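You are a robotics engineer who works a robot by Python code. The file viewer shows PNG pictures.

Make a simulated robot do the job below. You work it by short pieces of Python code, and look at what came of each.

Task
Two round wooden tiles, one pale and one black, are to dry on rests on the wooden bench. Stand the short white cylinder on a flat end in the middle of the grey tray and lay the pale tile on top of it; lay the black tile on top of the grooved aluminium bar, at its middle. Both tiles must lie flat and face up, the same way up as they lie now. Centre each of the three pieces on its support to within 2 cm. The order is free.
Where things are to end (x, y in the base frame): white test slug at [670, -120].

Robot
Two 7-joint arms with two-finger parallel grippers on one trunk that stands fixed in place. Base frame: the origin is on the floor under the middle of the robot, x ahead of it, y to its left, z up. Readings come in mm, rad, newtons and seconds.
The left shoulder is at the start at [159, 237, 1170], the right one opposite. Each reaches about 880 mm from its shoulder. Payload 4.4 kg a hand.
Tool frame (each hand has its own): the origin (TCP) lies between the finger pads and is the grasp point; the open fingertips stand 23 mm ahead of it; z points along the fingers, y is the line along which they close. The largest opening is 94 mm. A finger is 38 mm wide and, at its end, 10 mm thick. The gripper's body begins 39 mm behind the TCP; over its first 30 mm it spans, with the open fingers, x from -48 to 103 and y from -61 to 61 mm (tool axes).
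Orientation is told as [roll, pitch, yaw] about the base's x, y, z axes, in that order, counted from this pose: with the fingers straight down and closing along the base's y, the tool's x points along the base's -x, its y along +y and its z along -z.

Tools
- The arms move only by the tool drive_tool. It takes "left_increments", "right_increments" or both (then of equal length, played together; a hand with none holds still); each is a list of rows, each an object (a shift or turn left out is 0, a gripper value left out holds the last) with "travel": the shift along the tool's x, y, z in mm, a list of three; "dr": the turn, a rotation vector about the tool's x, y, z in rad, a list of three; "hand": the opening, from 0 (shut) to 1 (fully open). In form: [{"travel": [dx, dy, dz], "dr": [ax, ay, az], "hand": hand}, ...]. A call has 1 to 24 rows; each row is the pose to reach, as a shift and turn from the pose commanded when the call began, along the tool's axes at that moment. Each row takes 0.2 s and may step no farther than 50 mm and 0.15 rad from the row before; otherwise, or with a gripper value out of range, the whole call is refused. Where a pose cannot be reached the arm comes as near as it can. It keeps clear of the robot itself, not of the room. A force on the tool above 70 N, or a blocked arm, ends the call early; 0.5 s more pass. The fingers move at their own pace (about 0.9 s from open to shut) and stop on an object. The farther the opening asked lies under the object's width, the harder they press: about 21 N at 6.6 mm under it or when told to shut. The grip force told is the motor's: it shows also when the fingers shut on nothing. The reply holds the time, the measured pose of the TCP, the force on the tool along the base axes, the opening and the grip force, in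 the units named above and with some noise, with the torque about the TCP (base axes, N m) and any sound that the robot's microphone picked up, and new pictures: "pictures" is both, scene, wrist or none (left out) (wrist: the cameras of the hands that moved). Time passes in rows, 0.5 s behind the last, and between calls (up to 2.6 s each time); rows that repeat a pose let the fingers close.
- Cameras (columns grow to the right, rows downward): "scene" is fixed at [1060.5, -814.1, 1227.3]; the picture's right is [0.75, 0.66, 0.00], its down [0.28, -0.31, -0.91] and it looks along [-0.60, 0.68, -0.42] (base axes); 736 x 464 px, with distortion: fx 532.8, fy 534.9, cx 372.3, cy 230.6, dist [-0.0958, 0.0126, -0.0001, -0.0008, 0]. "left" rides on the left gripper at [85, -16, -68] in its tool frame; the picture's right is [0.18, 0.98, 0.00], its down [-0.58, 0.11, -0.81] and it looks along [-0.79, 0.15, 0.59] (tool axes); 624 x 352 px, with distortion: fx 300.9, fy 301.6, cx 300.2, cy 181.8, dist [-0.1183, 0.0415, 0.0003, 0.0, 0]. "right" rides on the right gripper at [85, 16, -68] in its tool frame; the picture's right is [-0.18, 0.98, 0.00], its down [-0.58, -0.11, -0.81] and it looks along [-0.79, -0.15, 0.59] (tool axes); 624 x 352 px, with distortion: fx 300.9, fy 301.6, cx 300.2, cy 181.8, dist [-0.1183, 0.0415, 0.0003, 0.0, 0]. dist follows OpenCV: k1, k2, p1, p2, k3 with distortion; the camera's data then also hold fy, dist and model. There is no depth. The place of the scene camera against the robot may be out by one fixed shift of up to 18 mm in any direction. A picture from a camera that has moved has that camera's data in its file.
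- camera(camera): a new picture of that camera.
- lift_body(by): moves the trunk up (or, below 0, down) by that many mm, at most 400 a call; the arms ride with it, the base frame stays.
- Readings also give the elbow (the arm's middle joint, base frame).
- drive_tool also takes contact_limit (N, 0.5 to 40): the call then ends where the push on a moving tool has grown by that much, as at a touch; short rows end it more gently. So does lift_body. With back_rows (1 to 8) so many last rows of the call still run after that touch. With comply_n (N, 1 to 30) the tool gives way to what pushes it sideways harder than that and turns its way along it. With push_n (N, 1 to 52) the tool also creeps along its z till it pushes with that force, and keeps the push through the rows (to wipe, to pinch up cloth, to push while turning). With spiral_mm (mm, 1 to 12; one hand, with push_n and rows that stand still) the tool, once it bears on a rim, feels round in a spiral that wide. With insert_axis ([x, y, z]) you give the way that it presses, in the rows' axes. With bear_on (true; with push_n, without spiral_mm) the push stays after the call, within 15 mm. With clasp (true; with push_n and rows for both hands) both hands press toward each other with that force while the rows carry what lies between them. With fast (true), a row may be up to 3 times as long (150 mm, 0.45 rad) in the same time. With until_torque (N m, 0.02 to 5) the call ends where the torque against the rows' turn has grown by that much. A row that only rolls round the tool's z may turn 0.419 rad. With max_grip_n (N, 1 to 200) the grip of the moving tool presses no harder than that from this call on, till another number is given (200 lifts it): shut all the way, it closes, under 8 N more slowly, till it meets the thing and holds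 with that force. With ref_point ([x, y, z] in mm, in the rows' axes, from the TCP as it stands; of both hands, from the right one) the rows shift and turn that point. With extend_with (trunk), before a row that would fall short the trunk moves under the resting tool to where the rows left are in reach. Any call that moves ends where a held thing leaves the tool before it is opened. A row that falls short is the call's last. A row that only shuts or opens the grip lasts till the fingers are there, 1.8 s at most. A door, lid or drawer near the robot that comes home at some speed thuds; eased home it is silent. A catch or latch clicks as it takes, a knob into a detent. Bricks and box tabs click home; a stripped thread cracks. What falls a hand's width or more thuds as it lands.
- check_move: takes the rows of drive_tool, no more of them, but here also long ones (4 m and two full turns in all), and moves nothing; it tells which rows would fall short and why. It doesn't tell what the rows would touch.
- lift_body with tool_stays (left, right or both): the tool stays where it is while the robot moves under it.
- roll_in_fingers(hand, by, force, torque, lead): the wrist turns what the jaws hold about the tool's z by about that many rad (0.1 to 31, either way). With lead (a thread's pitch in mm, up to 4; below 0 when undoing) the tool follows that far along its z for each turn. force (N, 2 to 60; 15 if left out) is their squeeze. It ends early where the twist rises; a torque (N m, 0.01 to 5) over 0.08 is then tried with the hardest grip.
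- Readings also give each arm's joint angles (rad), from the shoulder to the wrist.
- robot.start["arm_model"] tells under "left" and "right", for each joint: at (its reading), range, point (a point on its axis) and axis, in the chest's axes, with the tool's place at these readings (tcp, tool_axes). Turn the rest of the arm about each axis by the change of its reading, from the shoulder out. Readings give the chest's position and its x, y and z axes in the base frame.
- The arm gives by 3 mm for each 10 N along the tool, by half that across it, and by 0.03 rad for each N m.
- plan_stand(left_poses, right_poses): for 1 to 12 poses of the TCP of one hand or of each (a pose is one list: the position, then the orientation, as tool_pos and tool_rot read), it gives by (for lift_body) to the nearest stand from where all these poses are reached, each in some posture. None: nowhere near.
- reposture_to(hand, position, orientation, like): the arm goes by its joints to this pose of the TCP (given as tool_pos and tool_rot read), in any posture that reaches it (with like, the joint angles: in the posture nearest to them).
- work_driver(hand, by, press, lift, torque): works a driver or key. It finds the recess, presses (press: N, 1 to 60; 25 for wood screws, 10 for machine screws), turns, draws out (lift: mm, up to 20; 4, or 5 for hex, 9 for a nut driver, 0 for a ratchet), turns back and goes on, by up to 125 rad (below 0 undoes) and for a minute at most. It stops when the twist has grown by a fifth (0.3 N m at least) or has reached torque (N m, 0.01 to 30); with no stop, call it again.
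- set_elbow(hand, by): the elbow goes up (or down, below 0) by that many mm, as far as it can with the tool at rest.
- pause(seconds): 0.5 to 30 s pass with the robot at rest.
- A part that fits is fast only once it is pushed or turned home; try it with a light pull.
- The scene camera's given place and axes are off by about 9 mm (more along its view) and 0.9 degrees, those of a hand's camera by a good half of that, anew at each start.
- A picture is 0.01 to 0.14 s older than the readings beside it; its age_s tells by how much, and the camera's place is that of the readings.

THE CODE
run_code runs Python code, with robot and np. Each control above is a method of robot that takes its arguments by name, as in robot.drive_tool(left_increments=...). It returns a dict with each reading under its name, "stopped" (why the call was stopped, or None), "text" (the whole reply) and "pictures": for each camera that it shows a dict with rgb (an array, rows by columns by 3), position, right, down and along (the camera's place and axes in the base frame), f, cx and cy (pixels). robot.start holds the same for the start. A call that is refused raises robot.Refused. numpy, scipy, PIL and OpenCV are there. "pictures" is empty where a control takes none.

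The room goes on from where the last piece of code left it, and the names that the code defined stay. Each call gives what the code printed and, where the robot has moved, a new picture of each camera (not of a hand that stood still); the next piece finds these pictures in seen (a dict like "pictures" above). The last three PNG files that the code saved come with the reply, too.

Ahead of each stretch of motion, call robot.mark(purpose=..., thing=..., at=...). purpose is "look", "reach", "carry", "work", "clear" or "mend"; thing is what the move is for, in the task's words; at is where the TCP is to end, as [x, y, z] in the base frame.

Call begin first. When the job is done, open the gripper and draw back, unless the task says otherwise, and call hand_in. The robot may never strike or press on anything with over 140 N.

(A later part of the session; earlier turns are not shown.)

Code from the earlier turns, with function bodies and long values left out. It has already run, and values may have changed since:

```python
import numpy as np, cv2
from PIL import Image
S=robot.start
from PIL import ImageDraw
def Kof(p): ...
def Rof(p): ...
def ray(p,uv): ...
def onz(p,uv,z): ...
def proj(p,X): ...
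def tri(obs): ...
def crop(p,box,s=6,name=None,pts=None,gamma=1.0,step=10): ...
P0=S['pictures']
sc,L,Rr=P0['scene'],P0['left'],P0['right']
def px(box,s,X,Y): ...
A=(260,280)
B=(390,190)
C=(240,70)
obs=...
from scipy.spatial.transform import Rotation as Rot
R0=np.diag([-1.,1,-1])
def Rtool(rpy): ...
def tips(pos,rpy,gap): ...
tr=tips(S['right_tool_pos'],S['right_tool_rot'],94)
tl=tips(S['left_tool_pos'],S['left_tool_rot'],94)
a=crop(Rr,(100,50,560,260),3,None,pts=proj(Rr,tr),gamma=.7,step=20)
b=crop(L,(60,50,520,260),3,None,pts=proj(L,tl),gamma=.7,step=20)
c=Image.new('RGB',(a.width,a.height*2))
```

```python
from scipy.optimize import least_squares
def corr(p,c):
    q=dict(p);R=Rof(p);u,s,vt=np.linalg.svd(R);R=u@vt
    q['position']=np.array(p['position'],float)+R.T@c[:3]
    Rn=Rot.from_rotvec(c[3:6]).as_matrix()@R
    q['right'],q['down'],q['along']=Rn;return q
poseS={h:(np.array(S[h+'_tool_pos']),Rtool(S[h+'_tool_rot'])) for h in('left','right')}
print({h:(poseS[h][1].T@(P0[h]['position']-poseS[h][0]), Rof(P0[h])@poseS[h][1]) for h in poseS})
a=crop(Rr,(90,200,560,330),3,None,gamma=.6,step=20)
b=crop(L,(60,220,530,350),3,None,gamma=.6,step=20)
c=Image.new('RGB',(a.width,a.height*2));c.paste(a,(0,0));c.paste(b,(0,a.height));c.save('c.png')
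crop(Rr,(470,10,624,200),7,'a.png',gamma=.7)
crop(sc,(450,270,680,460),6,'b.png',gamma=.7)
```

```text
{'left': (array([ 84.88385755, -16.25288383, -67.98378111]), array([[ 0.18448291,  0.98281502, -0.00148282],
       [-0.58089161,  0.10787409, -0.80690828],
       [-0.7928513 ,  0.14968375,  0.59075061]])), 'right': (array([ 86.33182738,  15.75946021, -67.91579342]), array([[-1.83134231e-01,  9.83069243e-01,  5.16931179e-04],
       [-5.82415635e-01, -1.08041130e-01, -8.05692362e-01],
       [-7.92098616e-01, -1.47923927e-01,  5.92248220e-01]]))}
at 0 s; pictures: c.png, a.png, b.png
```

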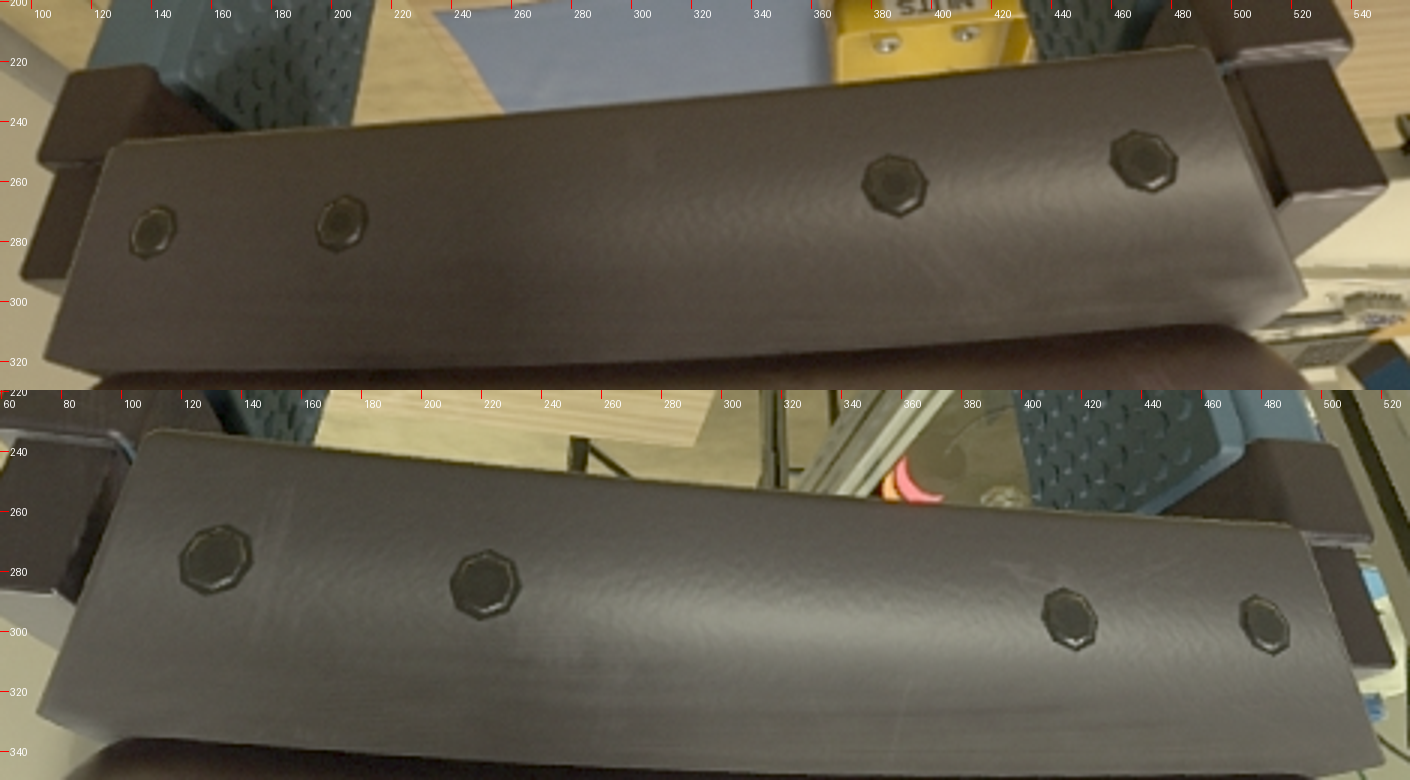

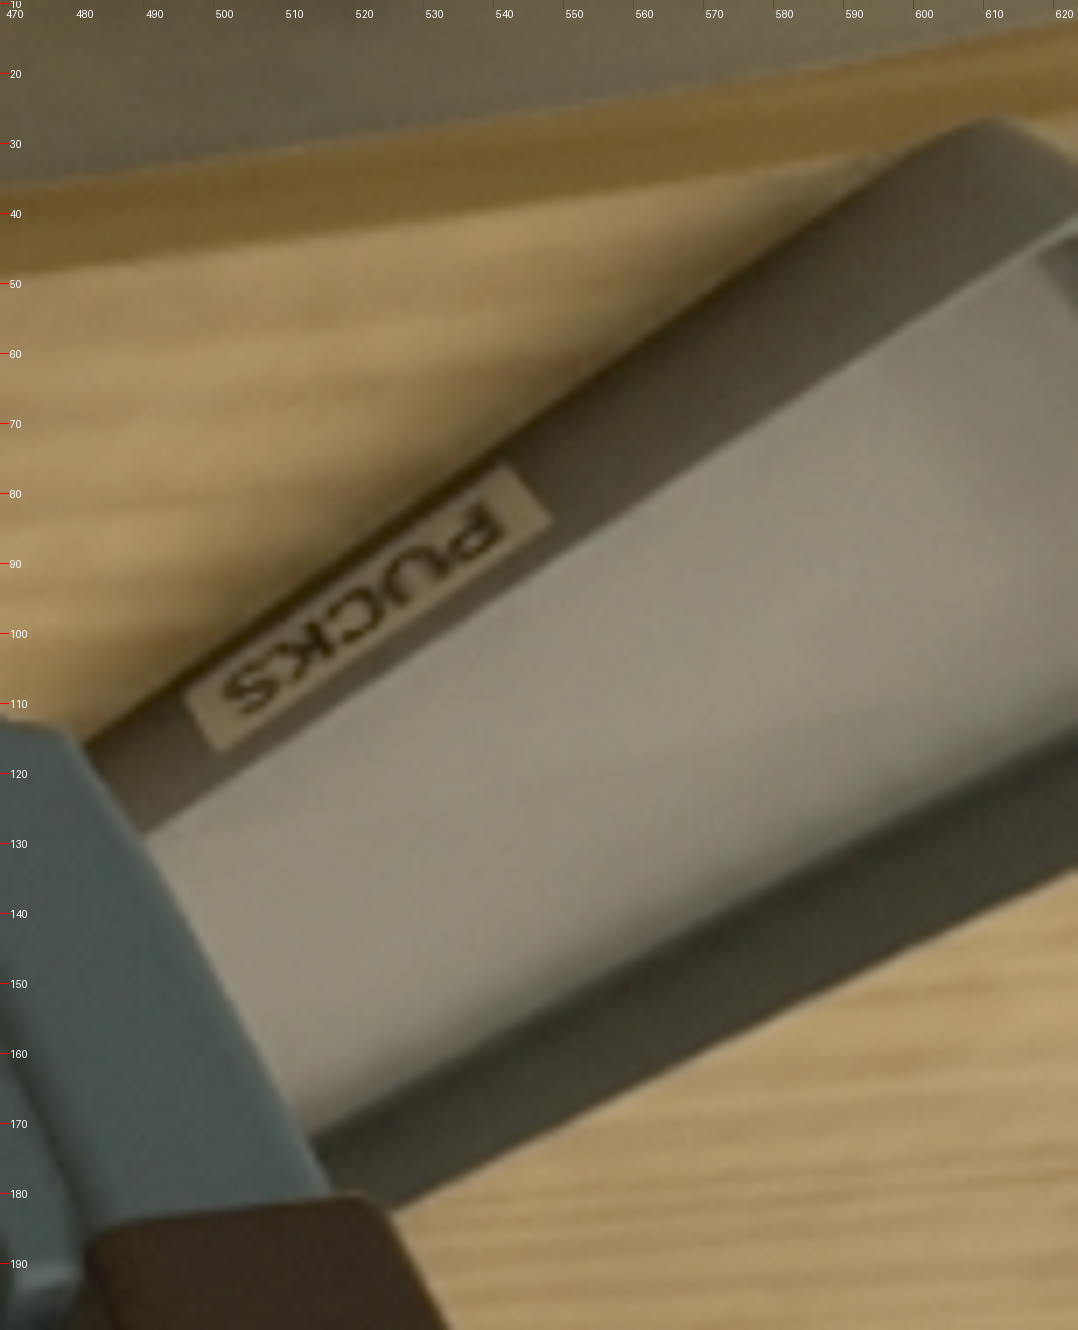

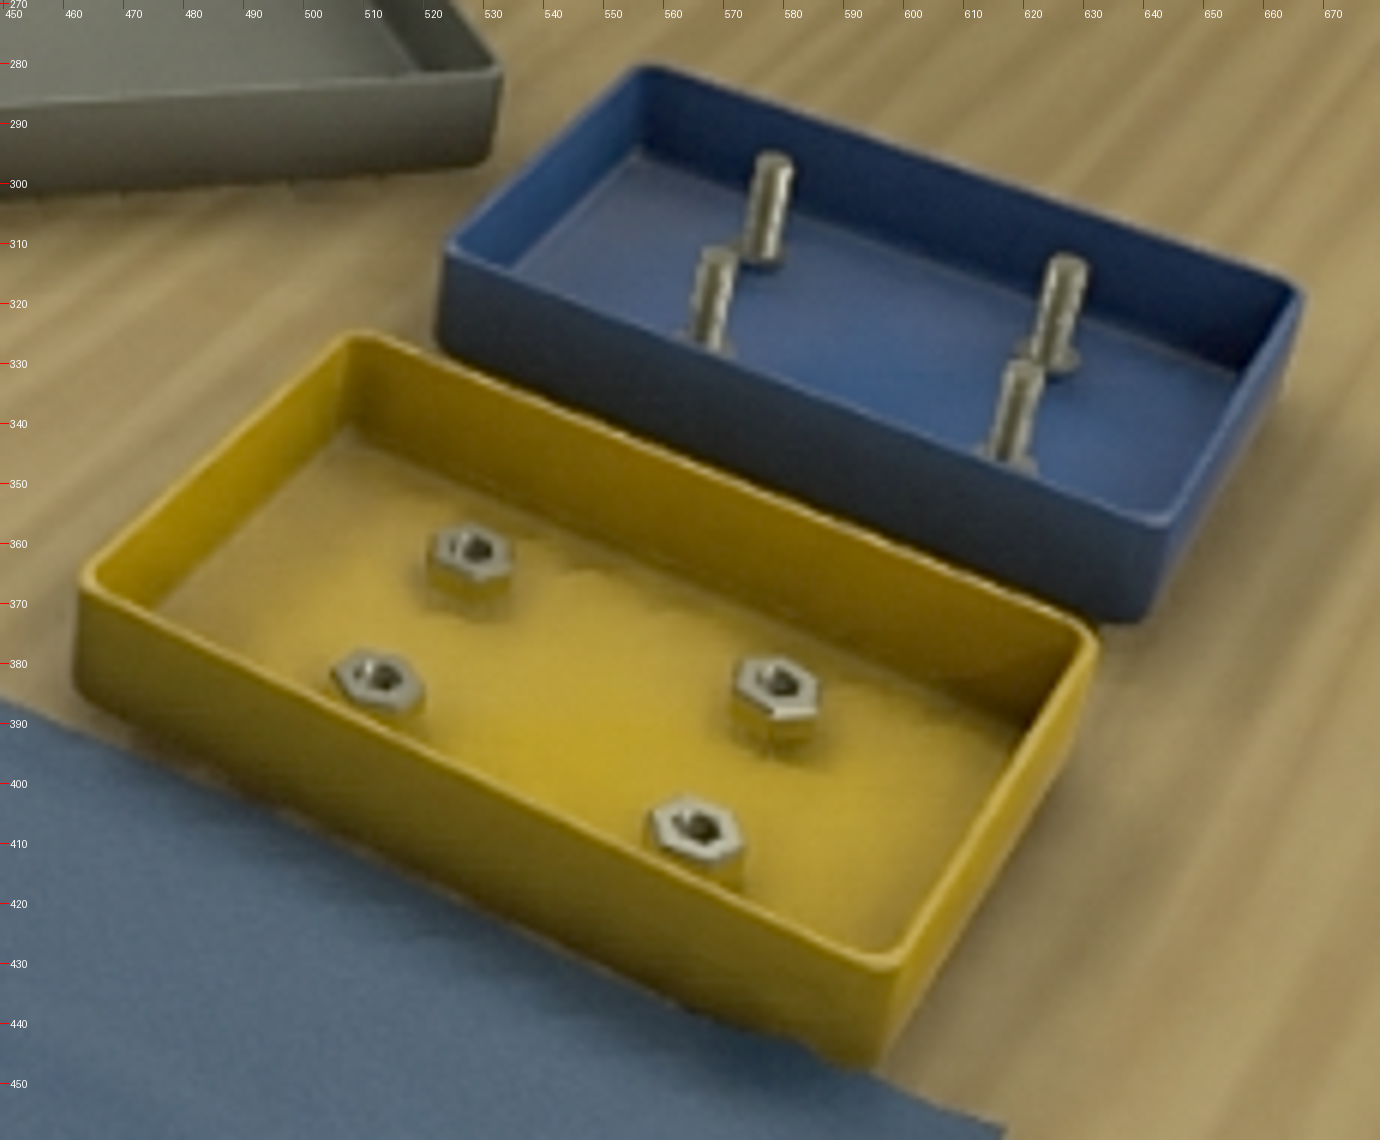

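```python
PAR={} # name:(init,sigma or None)
def par(n,v,s=None): PAR[n]=(np.atleast_1d(np.array(v,float)),None if s is None else np.broadcast_to(np.array(s,float),np.atleast_1d(v).shape))
par('scene',np.zeros(6),[10,10,12,.012,.012,.012]);par('left',np.zeros(6),[3,3,4,.007,.007,.007]);par('right',np.zeros(6),[3,3,4,.007,.007,.007])
par('fing',[18,22.5,47,56],[1,.7,.5,1]) # halfwidth, tip z, inner, outer
par('bolt',[24,-48,22,42],[10,10,10,10]); par('body',[24,-39,52],[10,1,10])
par('zt',797);par('cyl',[576,100,25]);par('pale',[594,-320,10]);par('black',[724,-336,10]);par('bar',[682,-464,1.0,115,40,40])
par('tray',[670,-120,.7,160,200,27],[4,4,1,100,100,30])
OBS=[] # (cam name, pic, fn(v)->X, uv, sigma)
def ob(cam,p,fn,uv,s=.7,tag=''): OBS.append((cam,p,fn,np.array(uv,float),s,tag))
def toolpt(pose,f): return lambda v: pose[0]+pose[1]@np.array(f(v))
def fing(pose,sx,sy,outer,gap=94): return toolpt(pose,lambda v:[sx*v['fing'][0],sy*(v['fing'][3 if outer else 2]-47+gap/2),v['fing'][1]])
def pose_from_pic(h,p): # tool pose implied by the camera's data
    Rc={'left':np.array([[.1835,.983,0],[-.581,.1084,-.8067],[-.793,.148,.591]]),'right':np.array([[-.1835,.983,0],[-.581,-.1084,-.8067],[-.793,-.148,.591]])}[h]
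    t=np.array([85,-16 if h=='left' else 16,-68.]);R=Rof(p).T@Rc;u,s,vt=np.linalg.svd(R);R=u@vt
    return np.array(p['position'])-R@t,R
pr,pl=poseS['right'],poseS['left']
for a,uv in [((1,-1,1),(180.3,174.7)),((-1,-1,1),(194,180.2)),((-1,-1,0),(200.3,179)),((1,1,0),(241.7,158.2)),((-1,1,0),(256.5,162.3)),((-1,1,1),(262.3,161))]: ob('scene',sc,fing(pr,*a),uv,.8,'fr')
for a,uv in [((1,-1,1),(403.6,83.3)),((-1,-1,0),(421.4,85)),((1,1,0),(434.5,78.1)),((-1,1,1),(451.3,79.2))]: ob('scene',sc,fing(pl,*a),uv,.8,'fl')
prc,plc=pose_from_pic('right',Rr),pose_from_pic('left',L)
for a,uv in [((1,-1,0),(186.5,116.7)),((-1,-1,0),(219.8,170.5)),((1,1,0),(423.7,79)),((-1,1,0),(413.7,145.5))]: ob('right',Rr,fing(prc,*a),uv,1.2,'fr')
for a,uv in [((1,-1,0),(179.7,83.2)),((-1,-1,0),(189.3,151.5)),((1,1,0),(425.7,123.7)),((-1,1,0),(388.5,178))]: ob('left',L,fing(plc,*a),uv,1.2,'fl')
for cam,p,pose,box,pts,cs in [('right',Rr,prc,(90,200),[(152,232),(341,223),(895,185),(1144,161)],[(112,143),(1208,43)]),('left',L,plc,(60,220),[(215,170),(485,194),(1070,229),(1265,235)],[(146,38),(1302,136)])]:
    for (sy,i),q in zip([(-1,3),(-1,2),(1,2),(1,3)],pts):
        ob(cam,p,toolpt(pose,lambda v,sy=sy,i=i:[v['bolt'][0],sy*v['bolt'][i],v['bolt'][1]]),px(box,3,*q),.7,'bolt')
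    for sy,q in zip((-1,1),cs):
        ob(cam,p,toolpt(pose,lambda v,sy=sy:[v['body'][0],sy*v['body'][2],v['body'][1]]),px(box,3,*q),1.5,'body')
def top(n): return lambda v:np.array([v[n][0],v[n][1],v['zt'][0]+v[n][2]])
def boxpt(n,a,b,c):
    def f(v):
        x,y,t,l,w,h=v[n];e1=np.array([np.cos(t),np.sin(t),0]);e2=np.array([-np.sin(t),np.cos(t),0])
        return np.array([x,y,v['zt'][0]+c*h])+a*l/2*e1+b*w/2*e2
    return f
def free(n,X): par(n,X); return lambda v:v[n]
def ontab(n,X,dz=0): par(n,X[:2]); return lambda v:np.array([v[n][0],v[n][1],v['zt'][0]+dz])
def bot(n): return lambda v:np.array([v[n][0],v[n][1],v['zt'][0]])
ob('scene',sc,top('pale'),px(A,7,681,133),.5,'pale');ob('right',Rr,top('pale'),(409,100.5),1,'pale');ob('scene',sc,bot('pale'),px(A,7,682,166),.7,'paleb')
ob('scene',sc,top('black'),px(A,7,1099,413),.5,'black');ob('right',Rr,top('black'),px(C,7,1040,692),.7,'black');ob('left',L,top('black'),px((0,0),6,126,657),1,'black');ob('scene',sc,bot('black'),px(A,7,1097,452),.7,'blackb')
ob('scene',sc,top('cyl'),px(B,8,782,151),.5,'cyl');ob('left',L,top('cyl'),(313.2,76.2),.5,'cyl');ob('scene',sc,bot('cyl'),px(B,8,777,236),.7,'cylb')
for a,q in [((-1,1,1),(110,501)),((1,1,1),(771,393)),((1,-1,1),(832,520)),((-1,-1,1),(137,646)),((-1,-1,0),(155,822)),((1,-1,0),(830,692))]: ob('scene',sc,boxpt('bar',*a),px(A,7,*q),.7,'bar')
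for a,q in [((-1,1,1),(197,624)),((1,1,1),(743,765)),((1,-1,1),(661,872)),((-1,-1,1),(143,741)),((-1,1,0),(211,487)),((1,1,0),(727,630))]: ob('right',Rr,boxpt('bar',*a),px(C,7,*q),.7,'bar')
f=ontab('cloth',[766,-378],1.5)
ob('scene',sc,f,px(A,7,1143,650),.7,'cloth');ob('right',Rr,f,px(C,7,845,794),.7,'cloth');ob('left',L,f,px((0,0),6,65,733),.7,'cloth')
f=ontab('tc',[550,-626]);ob('scene',sc,f,(151,394),1,'tc');ob('right',Rr,f,(157.5,101.5),1,'tc')
f=free('nut1',[850,-310,805]);ob('scene',sc,f,px((450,270),6,378,677),.7,'nut');ob('right',Rr,f,px((90,200),3,886,44),1,'nut');ob('left',L,f,px((0,0),6,363,1002),1,'nut')
f=free('nut2',[850,-260,805]);ob('scene',sc,f,px((450,270),6,472,550),.7,'nut');ob('right',Rr,f,px((90,200),3,965,34),1,'nut');ob('left',L,f,px((0,0),6,506,1011),1,'nut')
for a,q in [((-1,1,1),(143,357)),((1,1,1),(835,325)),((1,-1,1),(1146,733)),((-1,-1,1),(316,786))]: ob('scene',sc,boxpt('tray',*a),px(B,8,*q),1,'tray')
for a,q in [((-1,1,1),(791,117)),((1,1,1),(1409,660)),((-1,-1,1),(378,610))]: ob('left',L,boxpt('tray',*a),px((0,0),6,*q),1,'tray')
EXTRA=[]
def solve(verbose=True):
    names=list(PAR);idx={};i=0
    for n in names: idx[n]=slice(i,i+len(PAR[n][0]));i+=len(PAR[n][0])
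    x0=np.concatenate([V[n] if 'V' in globals() and n in V else PAR[n][0] for n in names])
    def res(x):
        v={n:x[idx[n]] for n in names};r=[];cache={}
        for cam,p,fn,uv,s,tag in OBS:
            if id(p) not in cache: cache[id(p)]=corr(p,v[cam])
            r.append((proj(cache[id(p)],fn(v))[0]-uv)/s)
        for n in names:
            if PAR[n][1] is not None: r.append((v[n]-PAR[n][0])/PAR[n][1])
        for e in EXTRA: r.append(np.atleast_1d(e(v)))
        return np.concatenate(r)
    o=least_squares(res,x0,x_scale='jac',loss='soft_l1',f_scale=2)
    sd=np.sqrt(np.diag(np.linalg.pinv(o.jac.T@o.jac)))
    v={n:o.x[idx[n]] for n in names}
    np.set_printoptions(suppress=True,precision=3,linewidth=160)
    for n in names: print(n,v[n],'+-',sd[idx[n]])
    r=res(o.x)
    if verbose:
        for i,(cam,p,fn,uv,s,tag) in enumerate(OBS):
            if np.abs(r[2*i:2*i+2]).max()>1.3: print(cam,tag,uv,r[2*i:2*i+2]*s)
    print('cost',o.cost,len(r),len(x0))
    return v
V=solve()
```

```text
scene [  5.824   8.355 -15.953  -0.007  -0.012  -0.007] +- [3.72  2.867 3.2   0.003 0.004 0.003]
left [-0.367 -3.041 -1.319 -0.005 -0.002  0.01 ] +- [0.391 0.621 0.87  0.003 0.003 0.002]
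right [-2.742  0.241 -5.881 -0.001  0.001 -0.005] +- [0.316 0.644 0.932 0.004 0.002 0.002]
fing [18.173 22.493 47.277 56.55 ] +- [0.253 0.6   0.336 0.639]
bolt [ 26.655 -47.963  21.18   38.61 ] +- [0.907 0.69  0.373 0.663]
body [ 25.829 -39.017  46.475] +- [1.093 0.701 0.884]
zt [791.237] +- [1.421]
cyl [587.135 107.304  24.21 ] +- [1.22  1.    1.304]
pale [ 603.391 -313.764    9.128] +- [1.381 1.164 1.039]
black [ 733.364 -336.468    9.011] +- [1.682 1.157 0.818]
bar [ 692.156 -464.238    0.993  119.204   38.665   38.45 ] +- [1.634 0.859 0.007 0.731 0.926 0.653]
tray [ 672.091 -117.267    0.817  163.632  192.404   28.938] +- [1.336 1.163 0.006 1.311 2.001 0.992]
cloth [ 775.799 -380.007] +- [1.979 1.269]
tc [ 551.649 -626.96 ] +- [1.945 1.579]
nut1 [ 876.559 -335.838  802.075] +- [2.27  1.706 1.956]
nut2 [ 872.793 -286.679  802.323] +- [2.174 1.746 1.94 ]
right pale [409.  100.5] [1.445 0.289]
right bar [333.929 194.071] [-0.327 -1.171]
scene tc [151. 394.] [-0.47  -1.378]
cost 17.265552153878517 175 61
at 0 s; pictures: none, as the robot has not moved
```

```python
scc,Lc,Rc=corr(sc,V['scene']),corr(L,V['left']),corr(Rr,V['right'])
zt=V['zt'][0]
print('cyl d',np.linalg.norm(onz(Lc,(297.3,76),zt+24)-onz(Lc,(329.2,76),zt+24)))
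print('pale d',np.linalg.norm(onz(scc,px(A,7,587,133),zt+9)-onz(scc,px(A,7,776,133),zt+9)))
print('black d',np.linalg.norm(onz(scc,px(A,7,994,413),zt+9)-onz(scc,px(A,7,1205,413),zt+9)))
print('cage corner',tri([(scc,(519.5,200.5)),(Lc,(443.5,72.5))]))
print('table corner',onz(Lc,(363.7,51),zt),onz(Lc,(291.5,238),zt))
# arm model
def fk(h,q,rd):
    m=S['arm_model'][h];pts=np.array(m['point']+[m['tcp']],float);ax=np.array(m['axis'],float);T=np.array(m['tool_axes'])
    for i in range(7):
        R=Rot.from_rotvec(ax[i]*(q[i]-m['at'][i])).as_matrix()
        pts[i+1:]=(pts[i+1:]-pts[i])@R.T+pts[i];ax[i+1:]=ax[i+1:]@R.T;T=T@R.T
    Cx=np.array(rd['chest axes']);return pts@Cx+np.array(rd['chest position']),(T@Cx).T
for h in('left','right'): print(fk(h,S[h+'_joint angles'],S))
crop(sc,(420,0,736,290),4,'a.png',gamma=.7,step=20)
print(robot.plan_stand(right_poses=[[587,107,816,0,0,0.6],[672,-118,820,0,0,0.6],[603,-314,815,0,0,0],[733,-336,815,0,0,0],[692,-464,855,0,0,0]]))
```

```text
cyl d 41.38379949571779
pale d 41.10114988573055
black d 40.728267618204505
cage corner (array([568.414, 301.046, 771.698]), [0.6, 0.6])
table corner [552.104 167.135 791.237] [1105.399  166.559  791.237]
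(array([[ 130.916,  171.496, 1152.302],
       [ 159.176,  237.688, 1169.484],
       [ 254.035,  297.128, 1178.063],
       [ 491.456,  409.373, 1204.973],
       [ 500.39 ,  296.163, 1223.544],
       [ 454.393,   67.148, 1249.242],
       [ 454.35 ,   67.203, 1194.251],
       [ 454.323,   67.211, 1087.305]]), array([[-1.   , -0.001, -0.001],
       [-0.001,  1.   ,  0.001],
       [ 0.001,  0.   , -1.   ]]))
(array([[ 130.848, -170.104, 1152.302],
       [ 130.163, -244.104, 1152.525],
       [ 129.853, -356.402, 1154.532],
       [ 160.569, -618.493, 1162.184],
       [ 264.684, -570.369, 1170.416],
       [ 442.425, -417.129, 1183.256],
       [ 442.366, -417.168, 1128.265],
       [ 442.213, -417.243, 1021.351]]), array([[-1.   ,  0.   , -0.001],
       [ 0.   ,  1.   , -0.001],
       [ 0.001, -0.001, -1.   ]]))
{'stopped': None, 'text': 'by: 0.0', 'by': 0.0, 'pictures': {}}
at 0 s; pictures: scene, a.png
```

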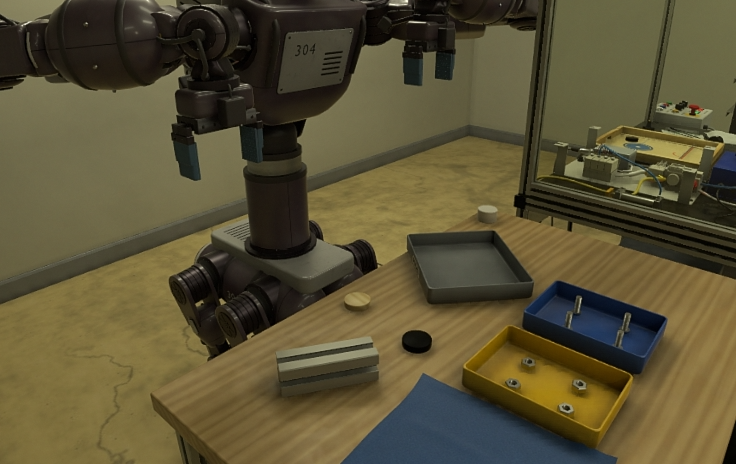

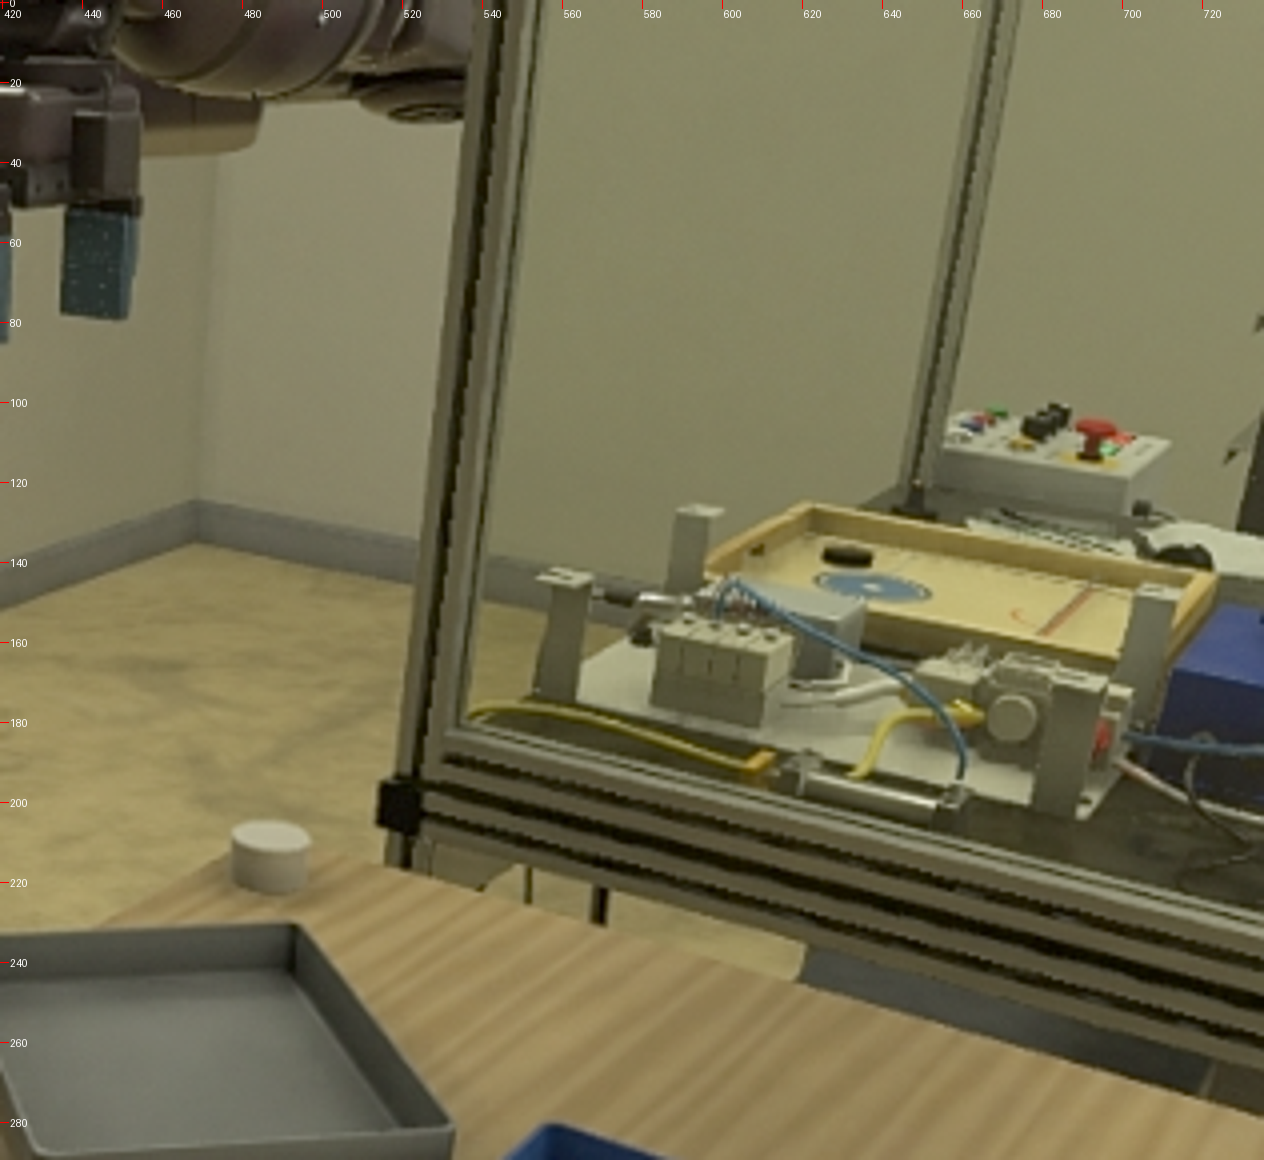

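```python
pts=[]
for dx in(0,30):
  for dy in (0,30):
    for z in range(780,1300,30): pts.append([562+dx,292+dy,z])
crop(L,(380,20,624,352),4,'a.png',pts=proj(Lc,pts),gamma=.7,step=20)
armL=fk('left',S['left_joint angles'],S)[0];armR=fk('right',S['right_joint angles'],S)[0]
def seg(a): return np.concatenate([np.linspace(a[i],a[i+1],10) for i in range(len(a)-1)])
crop(sc,(0,0,620,240),2,'b.png',pts=np.vstack([proj(scc,pts),proj(scc,seg(armL)),proj(scc,seg(armR))]),gamma=.55,step=40)

from scipy.interpolate import BSpline
CMD={'pos':np.array([442.0,-417.3,1021.6]),'R':R0.copy()}
def rows_for(ps,yaws,hands,frm=None):
    p0,Rc_=(CMD['pos'],CMD['R']) if frm is None else frm
    rows=[]
    for p,y,h in zip(ps,yaws,hands):
        r={'travel':[float(a) for a in Rc_.T@(np.array(p)-p0)],'dr':[float(a) for a in Rot.from_matrix(Rc_.T@Rtool([0,0,y])).as_rotvec()]}
        if h is not None: r['hand']=float(h)
        rows.append(r)
    return rows
def curve(ctrl,n):
    ctrl=np.array(ctrl,float);k=min(2,len(ctrl)-1);m=len(ctrl)
    t=np.r_[np.zeros(k),np.linspace(0,1,m-k+1),np.ones(k)]
    c=BSpline(t,ctrl,k)(np.linspace(0,1,600));s=np.r_[0,np.cumsum(np.linalg.norm(np.diff(c,axis=0),axis=1))]
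    u=(np.arange(n)+.5)/n;w=np.minimum(1,np.minimum(u,1-u)/.27);w=np.sin(w*np.pi/2);e=np.cumsum(w)/w.sum()
    return np.array([np.interp(e*s[-1],s,c[:,i]) for i in range(3)]).T,e
for yaw in(0,.5):
  for zz in(880,920):
    ps,e=curve([CMD['pos'],[580,-220,zz+20],[590,30,zz],[587,107,zz]],16)
    ps=np.vstack([ps,[[587,107,850],[587,107,819]]]);e=np.r_[e,1,1]
    print(yaw,zz,np.linalg.norm(np.diff(ps,axis=0),axis=1).max(),robot.check_move(right_increments=rows_for(ps,e*yaw,[None]*len(ps))))
```

```text
0 880 45.36388098256659 {'stopped': None, 'text': 'every row is in reach', 'every row is in reach': '', 'pictures': {}}
0 920 70.0 {'stopped': None, 'text': 'every row is in reach', 'every row is in reach': '', 'pictures': {}}
0.5 880 45.36388098256659 {'stopped': None, 'text': 'every row is in reach', 'every row is in reach': '', 'pictures': {}}
0.5 920 70.0 {'stopped': None, 'text': 'every row is in reach', 'every row is in reach': '', 'pictures': {}}
at 0 s; pictures: scene, a.png, b.png
```

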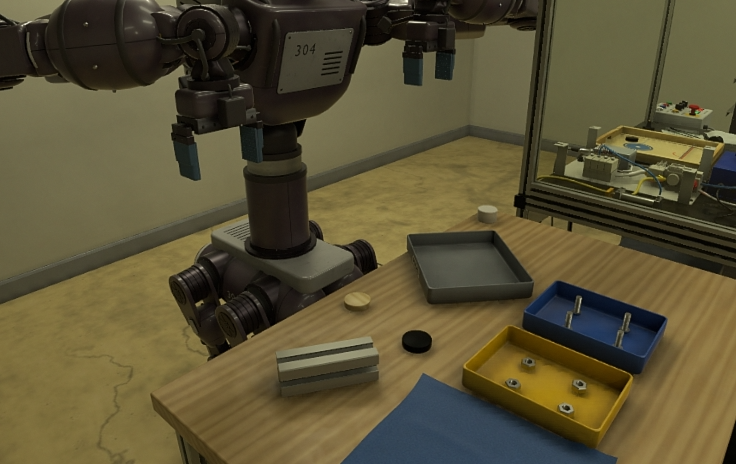

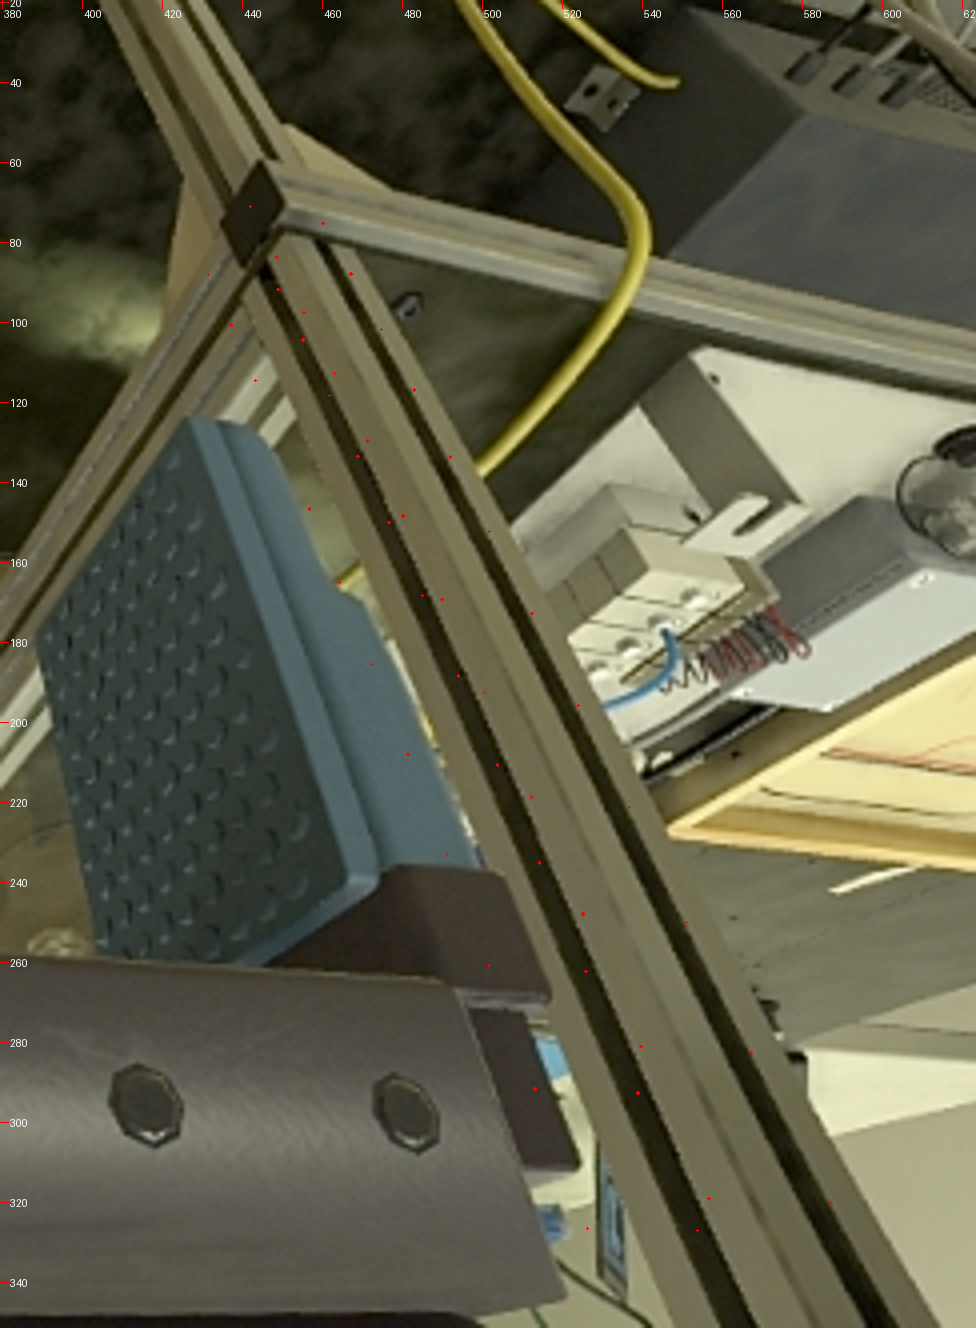

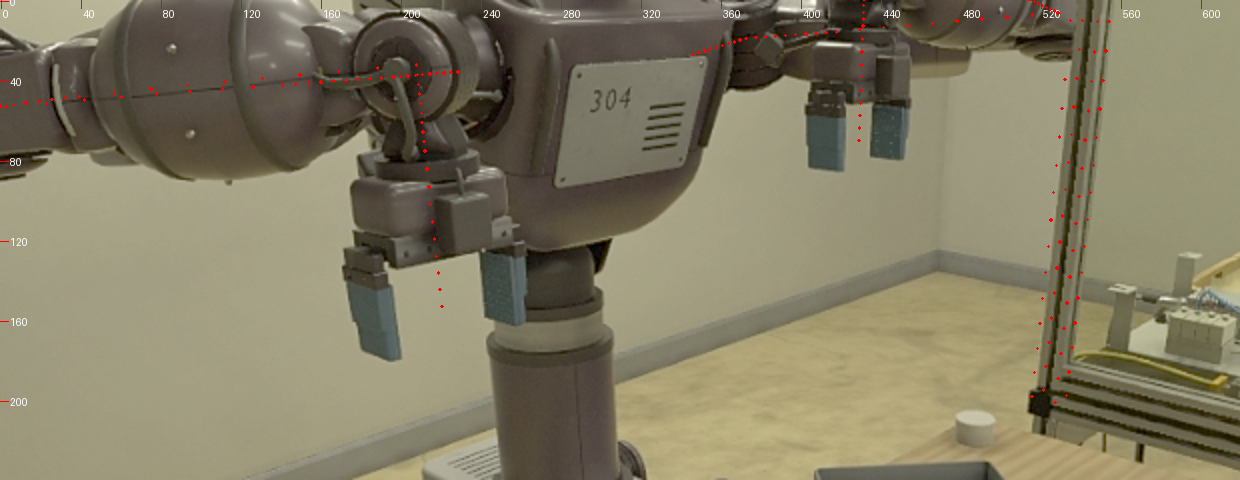

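```python
LOG=[]
def show(r):
    print({k:r[k] for k in ('stopped','clock','right_tool_pos','right_tool_rot','right_contact_force','right_finger_gap','right_finger_force','right_elbow','left_elbow','left_tool_pos','left_contact_force','chest position') if k in r})
def go(ps,hands=None,yaws=None,**kw):
    n=len(ps)
    if hands is None or np.isscalar(hands): hands=[hands]*n
    if yaws is None: yaws=[0]*n
    r=robot.drive_tool(right_increments=rows_for(ps,yaws,hands),**kw)
    LOG.append(r)
    if r['stopped'] is None: CMD['pos']=np.array(ps[-1],float);CMD['R']=Rtool([0,0,yaws[-1]])
    else: CMD['pos']=np.array(r['right_tool_pos'],float)
    return r
robot.mark(purpose='reach',thing='short white cylinder',at=[587,107,819])
ps,e=curve([CMD['pos'],[545,-290,945],[580,-130,905]],10)
print(np.linalg.norm(np.diff(np.vstack([CMD['pos'],ps]),axis=0),axis=1))
r1=go(ps,hands=list(1-.28*e),pictures='both');print(r1['text'])
```

```text
[12.147 32.443 42.062 42.348 42.347 42.347 42.347 42.06  32.442 12.147]
clock: 3.5
left_tool_pos: [453.9, 66.4, 1087.6]
left_tool_rot: [-0.001, 0.0, -0.001]
left_contact_force: [0.2, 0.1, -0.3]
left_ft_torque: [-0.03, -0.01, -0.01]
left_finger_gap: 94.1
left_finger_force: 0.1
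left_joint angles: [1.777, 0.949, -1.045, 2.309, 1.775, -1.684, 1.77]
left_elbow: [491.9, 409.9, 1200.2]
right_tool_pos: [580.0, -131.5, 903.5]
right_tool_rot: [-0.002, 0.006, -0.002]
right_contact_force: [-0.6, 0.1, -0.1]
right_ft_torque: [0.0, 0.03, 0.0]
right_finger_gap: 67.9
right_finger_force: 0.1
right_joint angles: [1.196, 0.871, -0.887, 1.974, 1.225, -1.737, 1.23]
right_elbow: [437.6, -444.6, 1019.1]
right joints allow a turn about the tool's z of: [1.92, -4.189]
trunk travel left (down, up): [-166.0, 222.0]
chest position: [111.7, 0.7, 1158.8]
chest axes: [[0.9493, 0.0, -0.3143], [0.0, 1.0, 0.0], [0.3143, 0.0, 0.9493]]
at 3 s; pictures: scene, right
```

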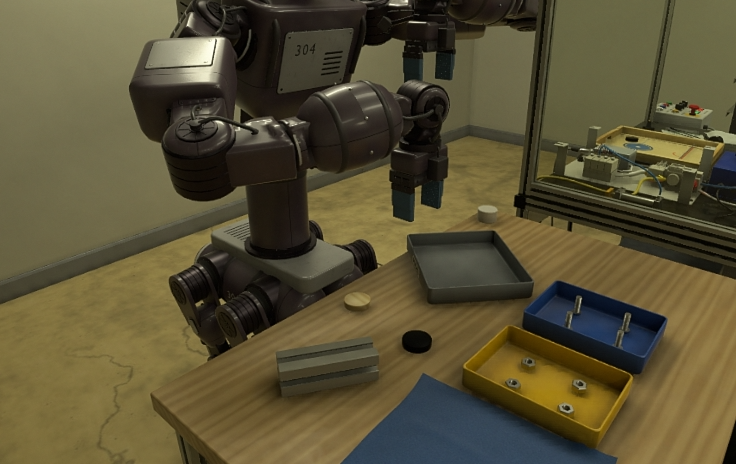

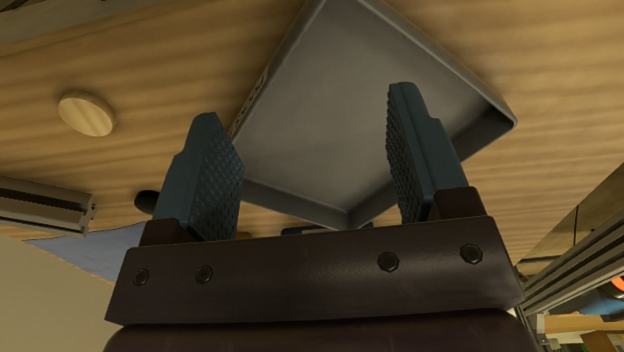

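```python
def circ(x,y,z,r,n=36): 
    a=np.linspace(0,2*np.pi,n,endpoint=False);return np.c_[x+r*np.cos(a),y+r*np.sin(a),np.full(n,z)]
def modelpts(v):
    z=v['zt'][0];o=[]
    for n in('cyl','pale','black'):
        rr=v[n+'_r'][0] if n+'_r' in v else 20
        o+= [circ(*v[n][:2],z,rr),circ(*v[n][:2],z+v[n][2],rr)]
    for n in('bar','tray'):
        c=[boxpt(n,a,b,1)(v) for a,b in[(-1,-1),(-1,1),(1,1),(1,-1),(-1,-1)]];o.append(seg(np.array(c)))
    return np.vstack(o)
R1=seen['right'];S1=seen['scene']
print(pose_from_pic('right',R1),pose_from_pic('right',r1['pictures']['right']))
R1c=corr(R1,V['right'])
crop(R1,(0,70,170,260),7,'a.png',pts=proj(R1c,modelpts(V)),gamma=.7)
crop(R1,(220,0,540,250),4,'b.png',pts=proj(R1c,modelpts(V)),gamma=.7,step=20)
crop(S1,(380,165,460,230),14,'c.png',pts=proj(scc,tips(r1['right_tool_pos'],r1['right_tool_rot'],67.7)),gamma=.7)
```

```text
(array([ 580.084, -132.792,  903.152]), array([[-1.   ,  0.002, -0.006],
       [ 0.002,  1.   , -0.002],
       [ 0.006, -0.002, -1.   ]])) (array([ 580.084, -132.792,  903.152]), array([[-1.   ,  0.002, -0.006],
       [ 0.002,  1.   , -0.002],
       [ 0.006, -0.002, -1.   ]]))
at 3 s; pictures: a.png, b.png, c.png
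```

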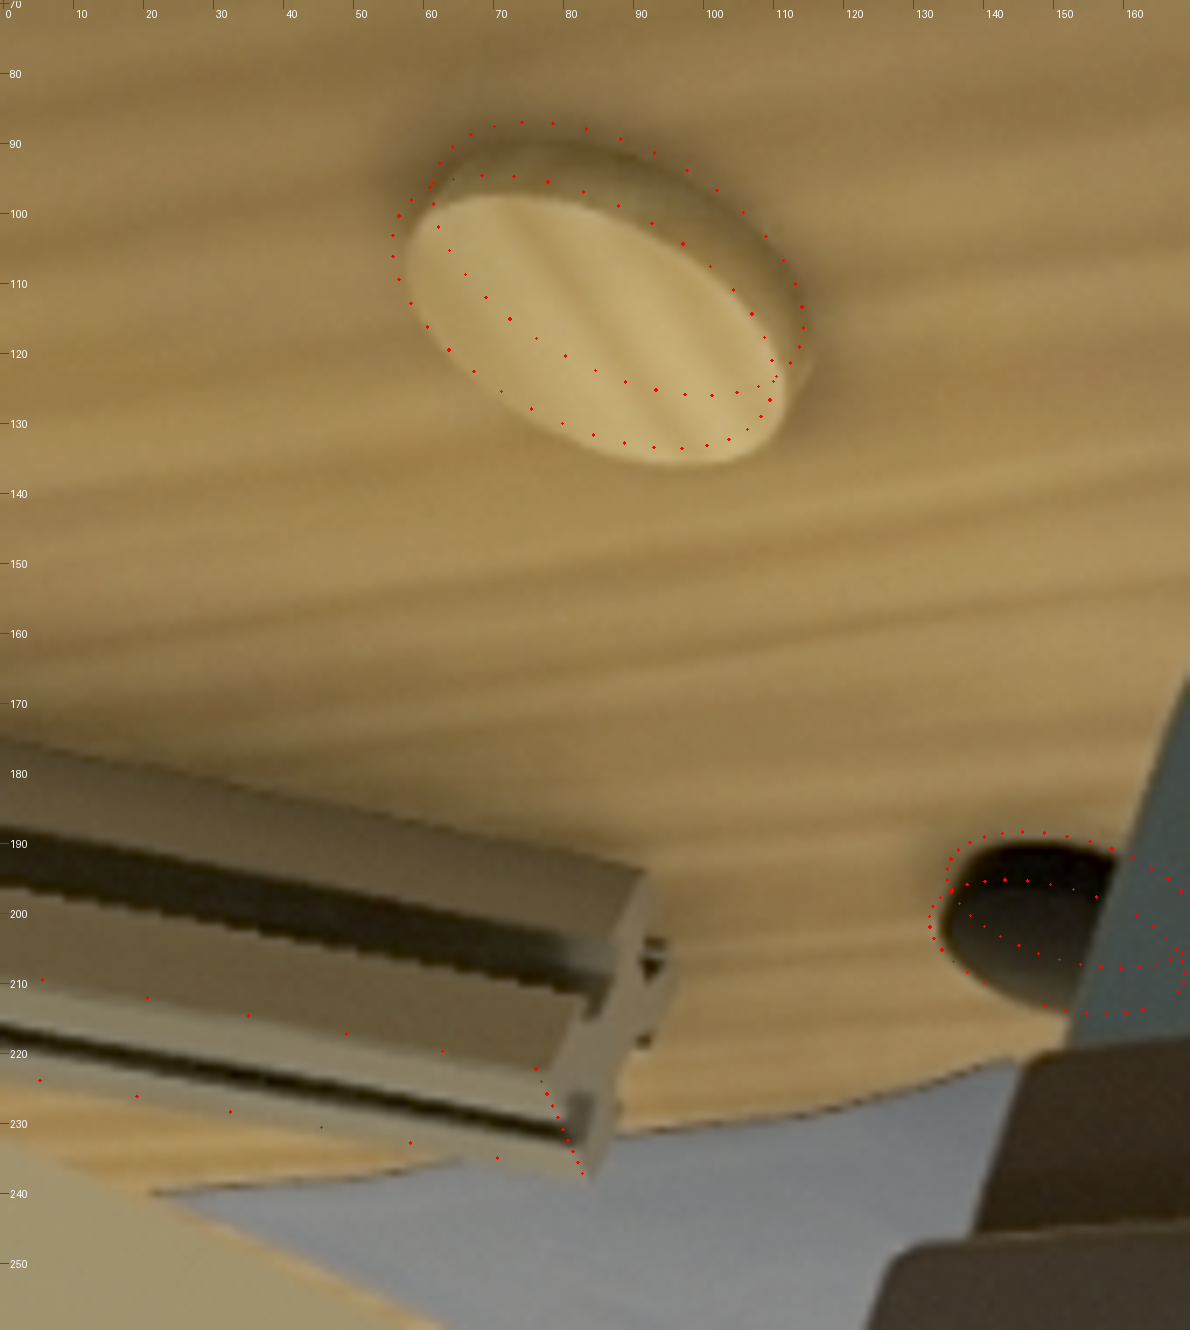

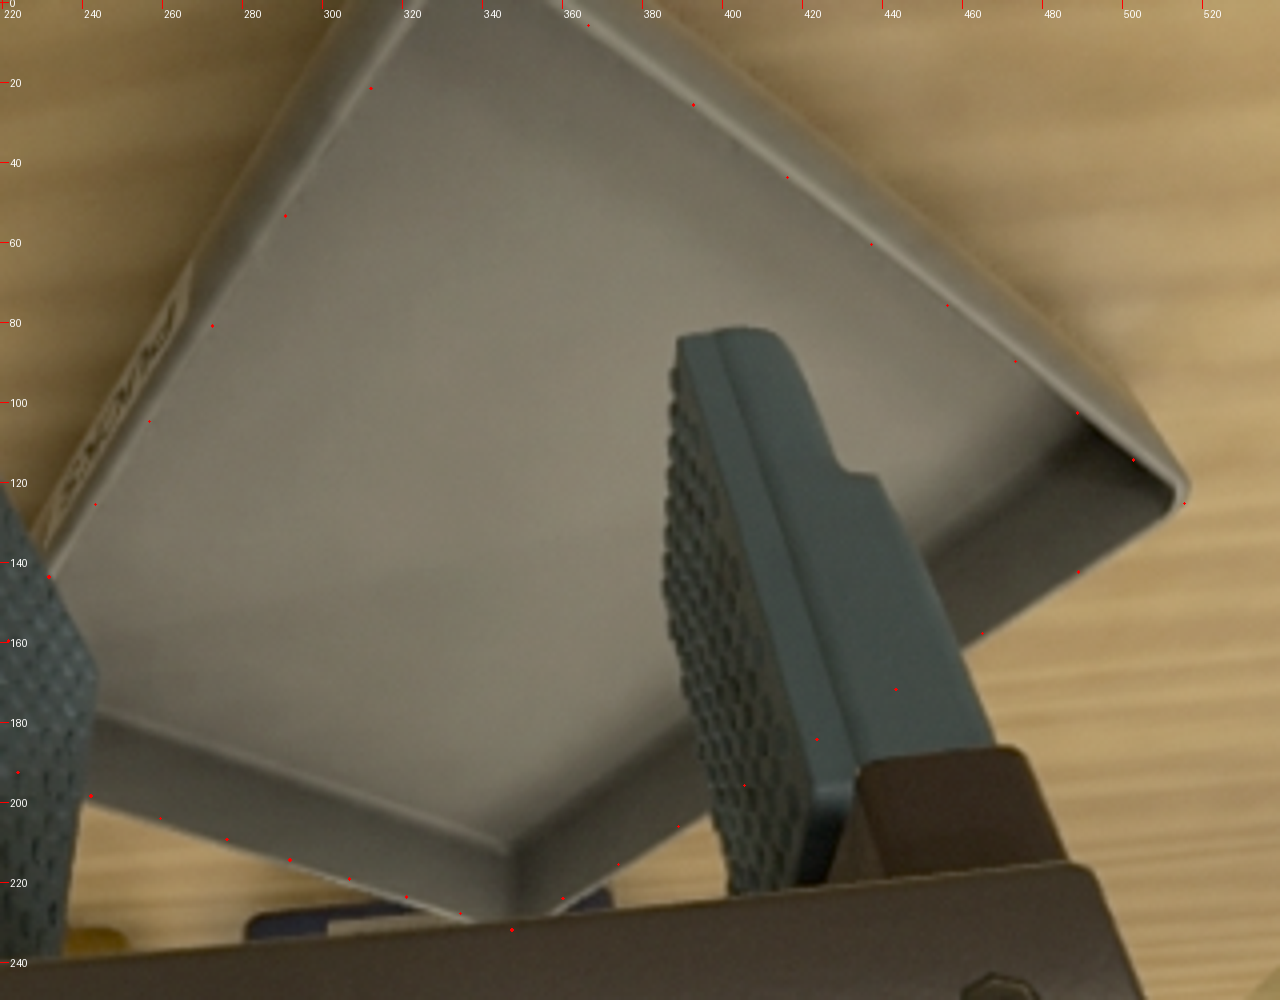

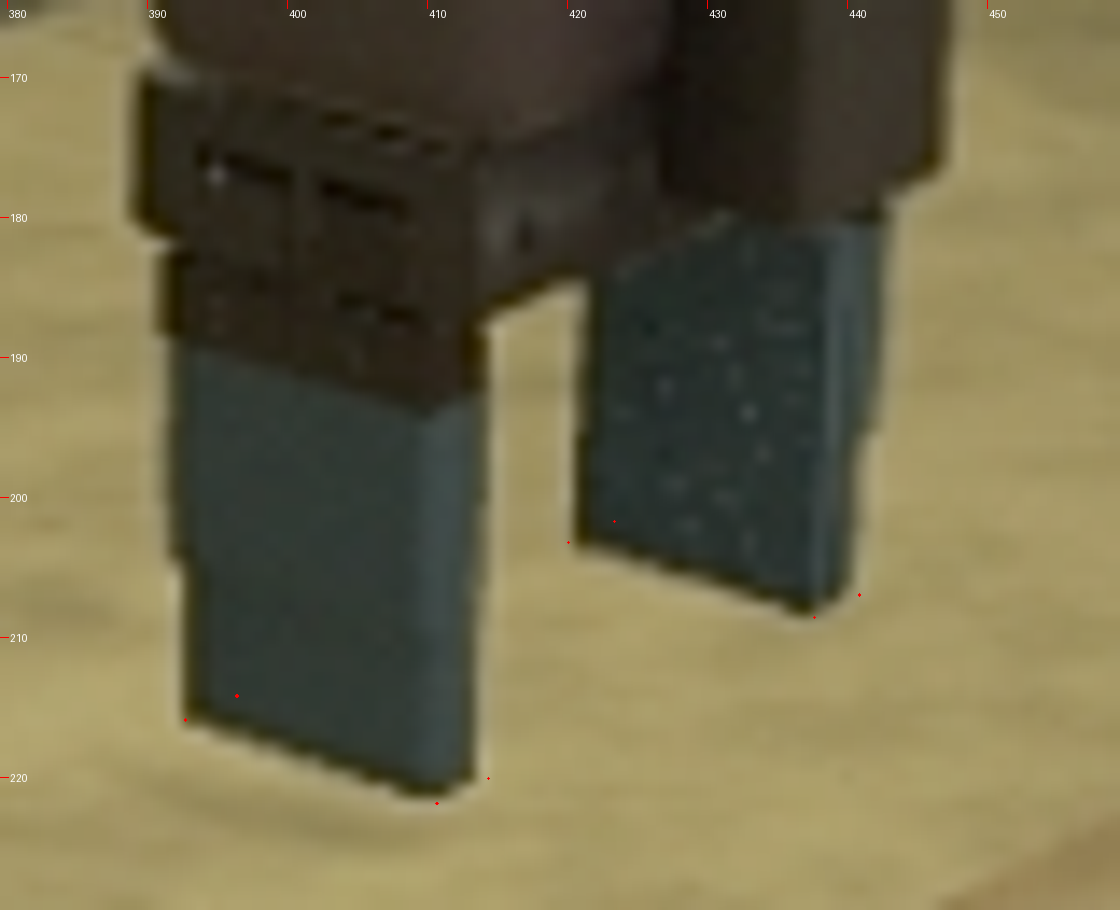

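```python
ps,e=curve([CMD['pos'],[586,60,885],[587,107,880],[587,107,858]],8)
print(ps)
print(robot.check_move(right_increments=rows_for(ps,[0]*len(ps),[None]*len(ps)))['text'])
r2=go(ps);show(r2)
```

```text
[[ 580.435 -116.216  903.549]
 [ 581.516  -81.839  899.93 ]
 [ 582.729  -43.083  895.849]
 [ 583.93    -4.326  891.767]
 [ 585.111   34.431  887.683]
 [ 586.239   73.189  883.592]
 [ 586.935  103.926  871.363]
 [ 587.     107.     858.   ]]
every row is in reach
{'stopped': None, 'clock': 5.5, 'right_tool_pos': [587.2, 106.2, 859.6], 'right_tool_rot': [0.001, 0.001, -0.003], 'right_contact_force': [-0.2, 0.3, 0.4], 'right_finger_gap': 67.9, 'right_finger_force': 0.1, 'right_elbow': [491.8, -223.9, 994.4], 'left_elbow': [491.6, 405.6, 1205.8], 'left_tool_pos': [453.7, 66.6, 1087.9], 'left_contact_force': [-0.4, 0.2, -0.8], 'chest position': [111.9, 0.8, 1158.4]}
at 6 s; pictures: scene, right
```

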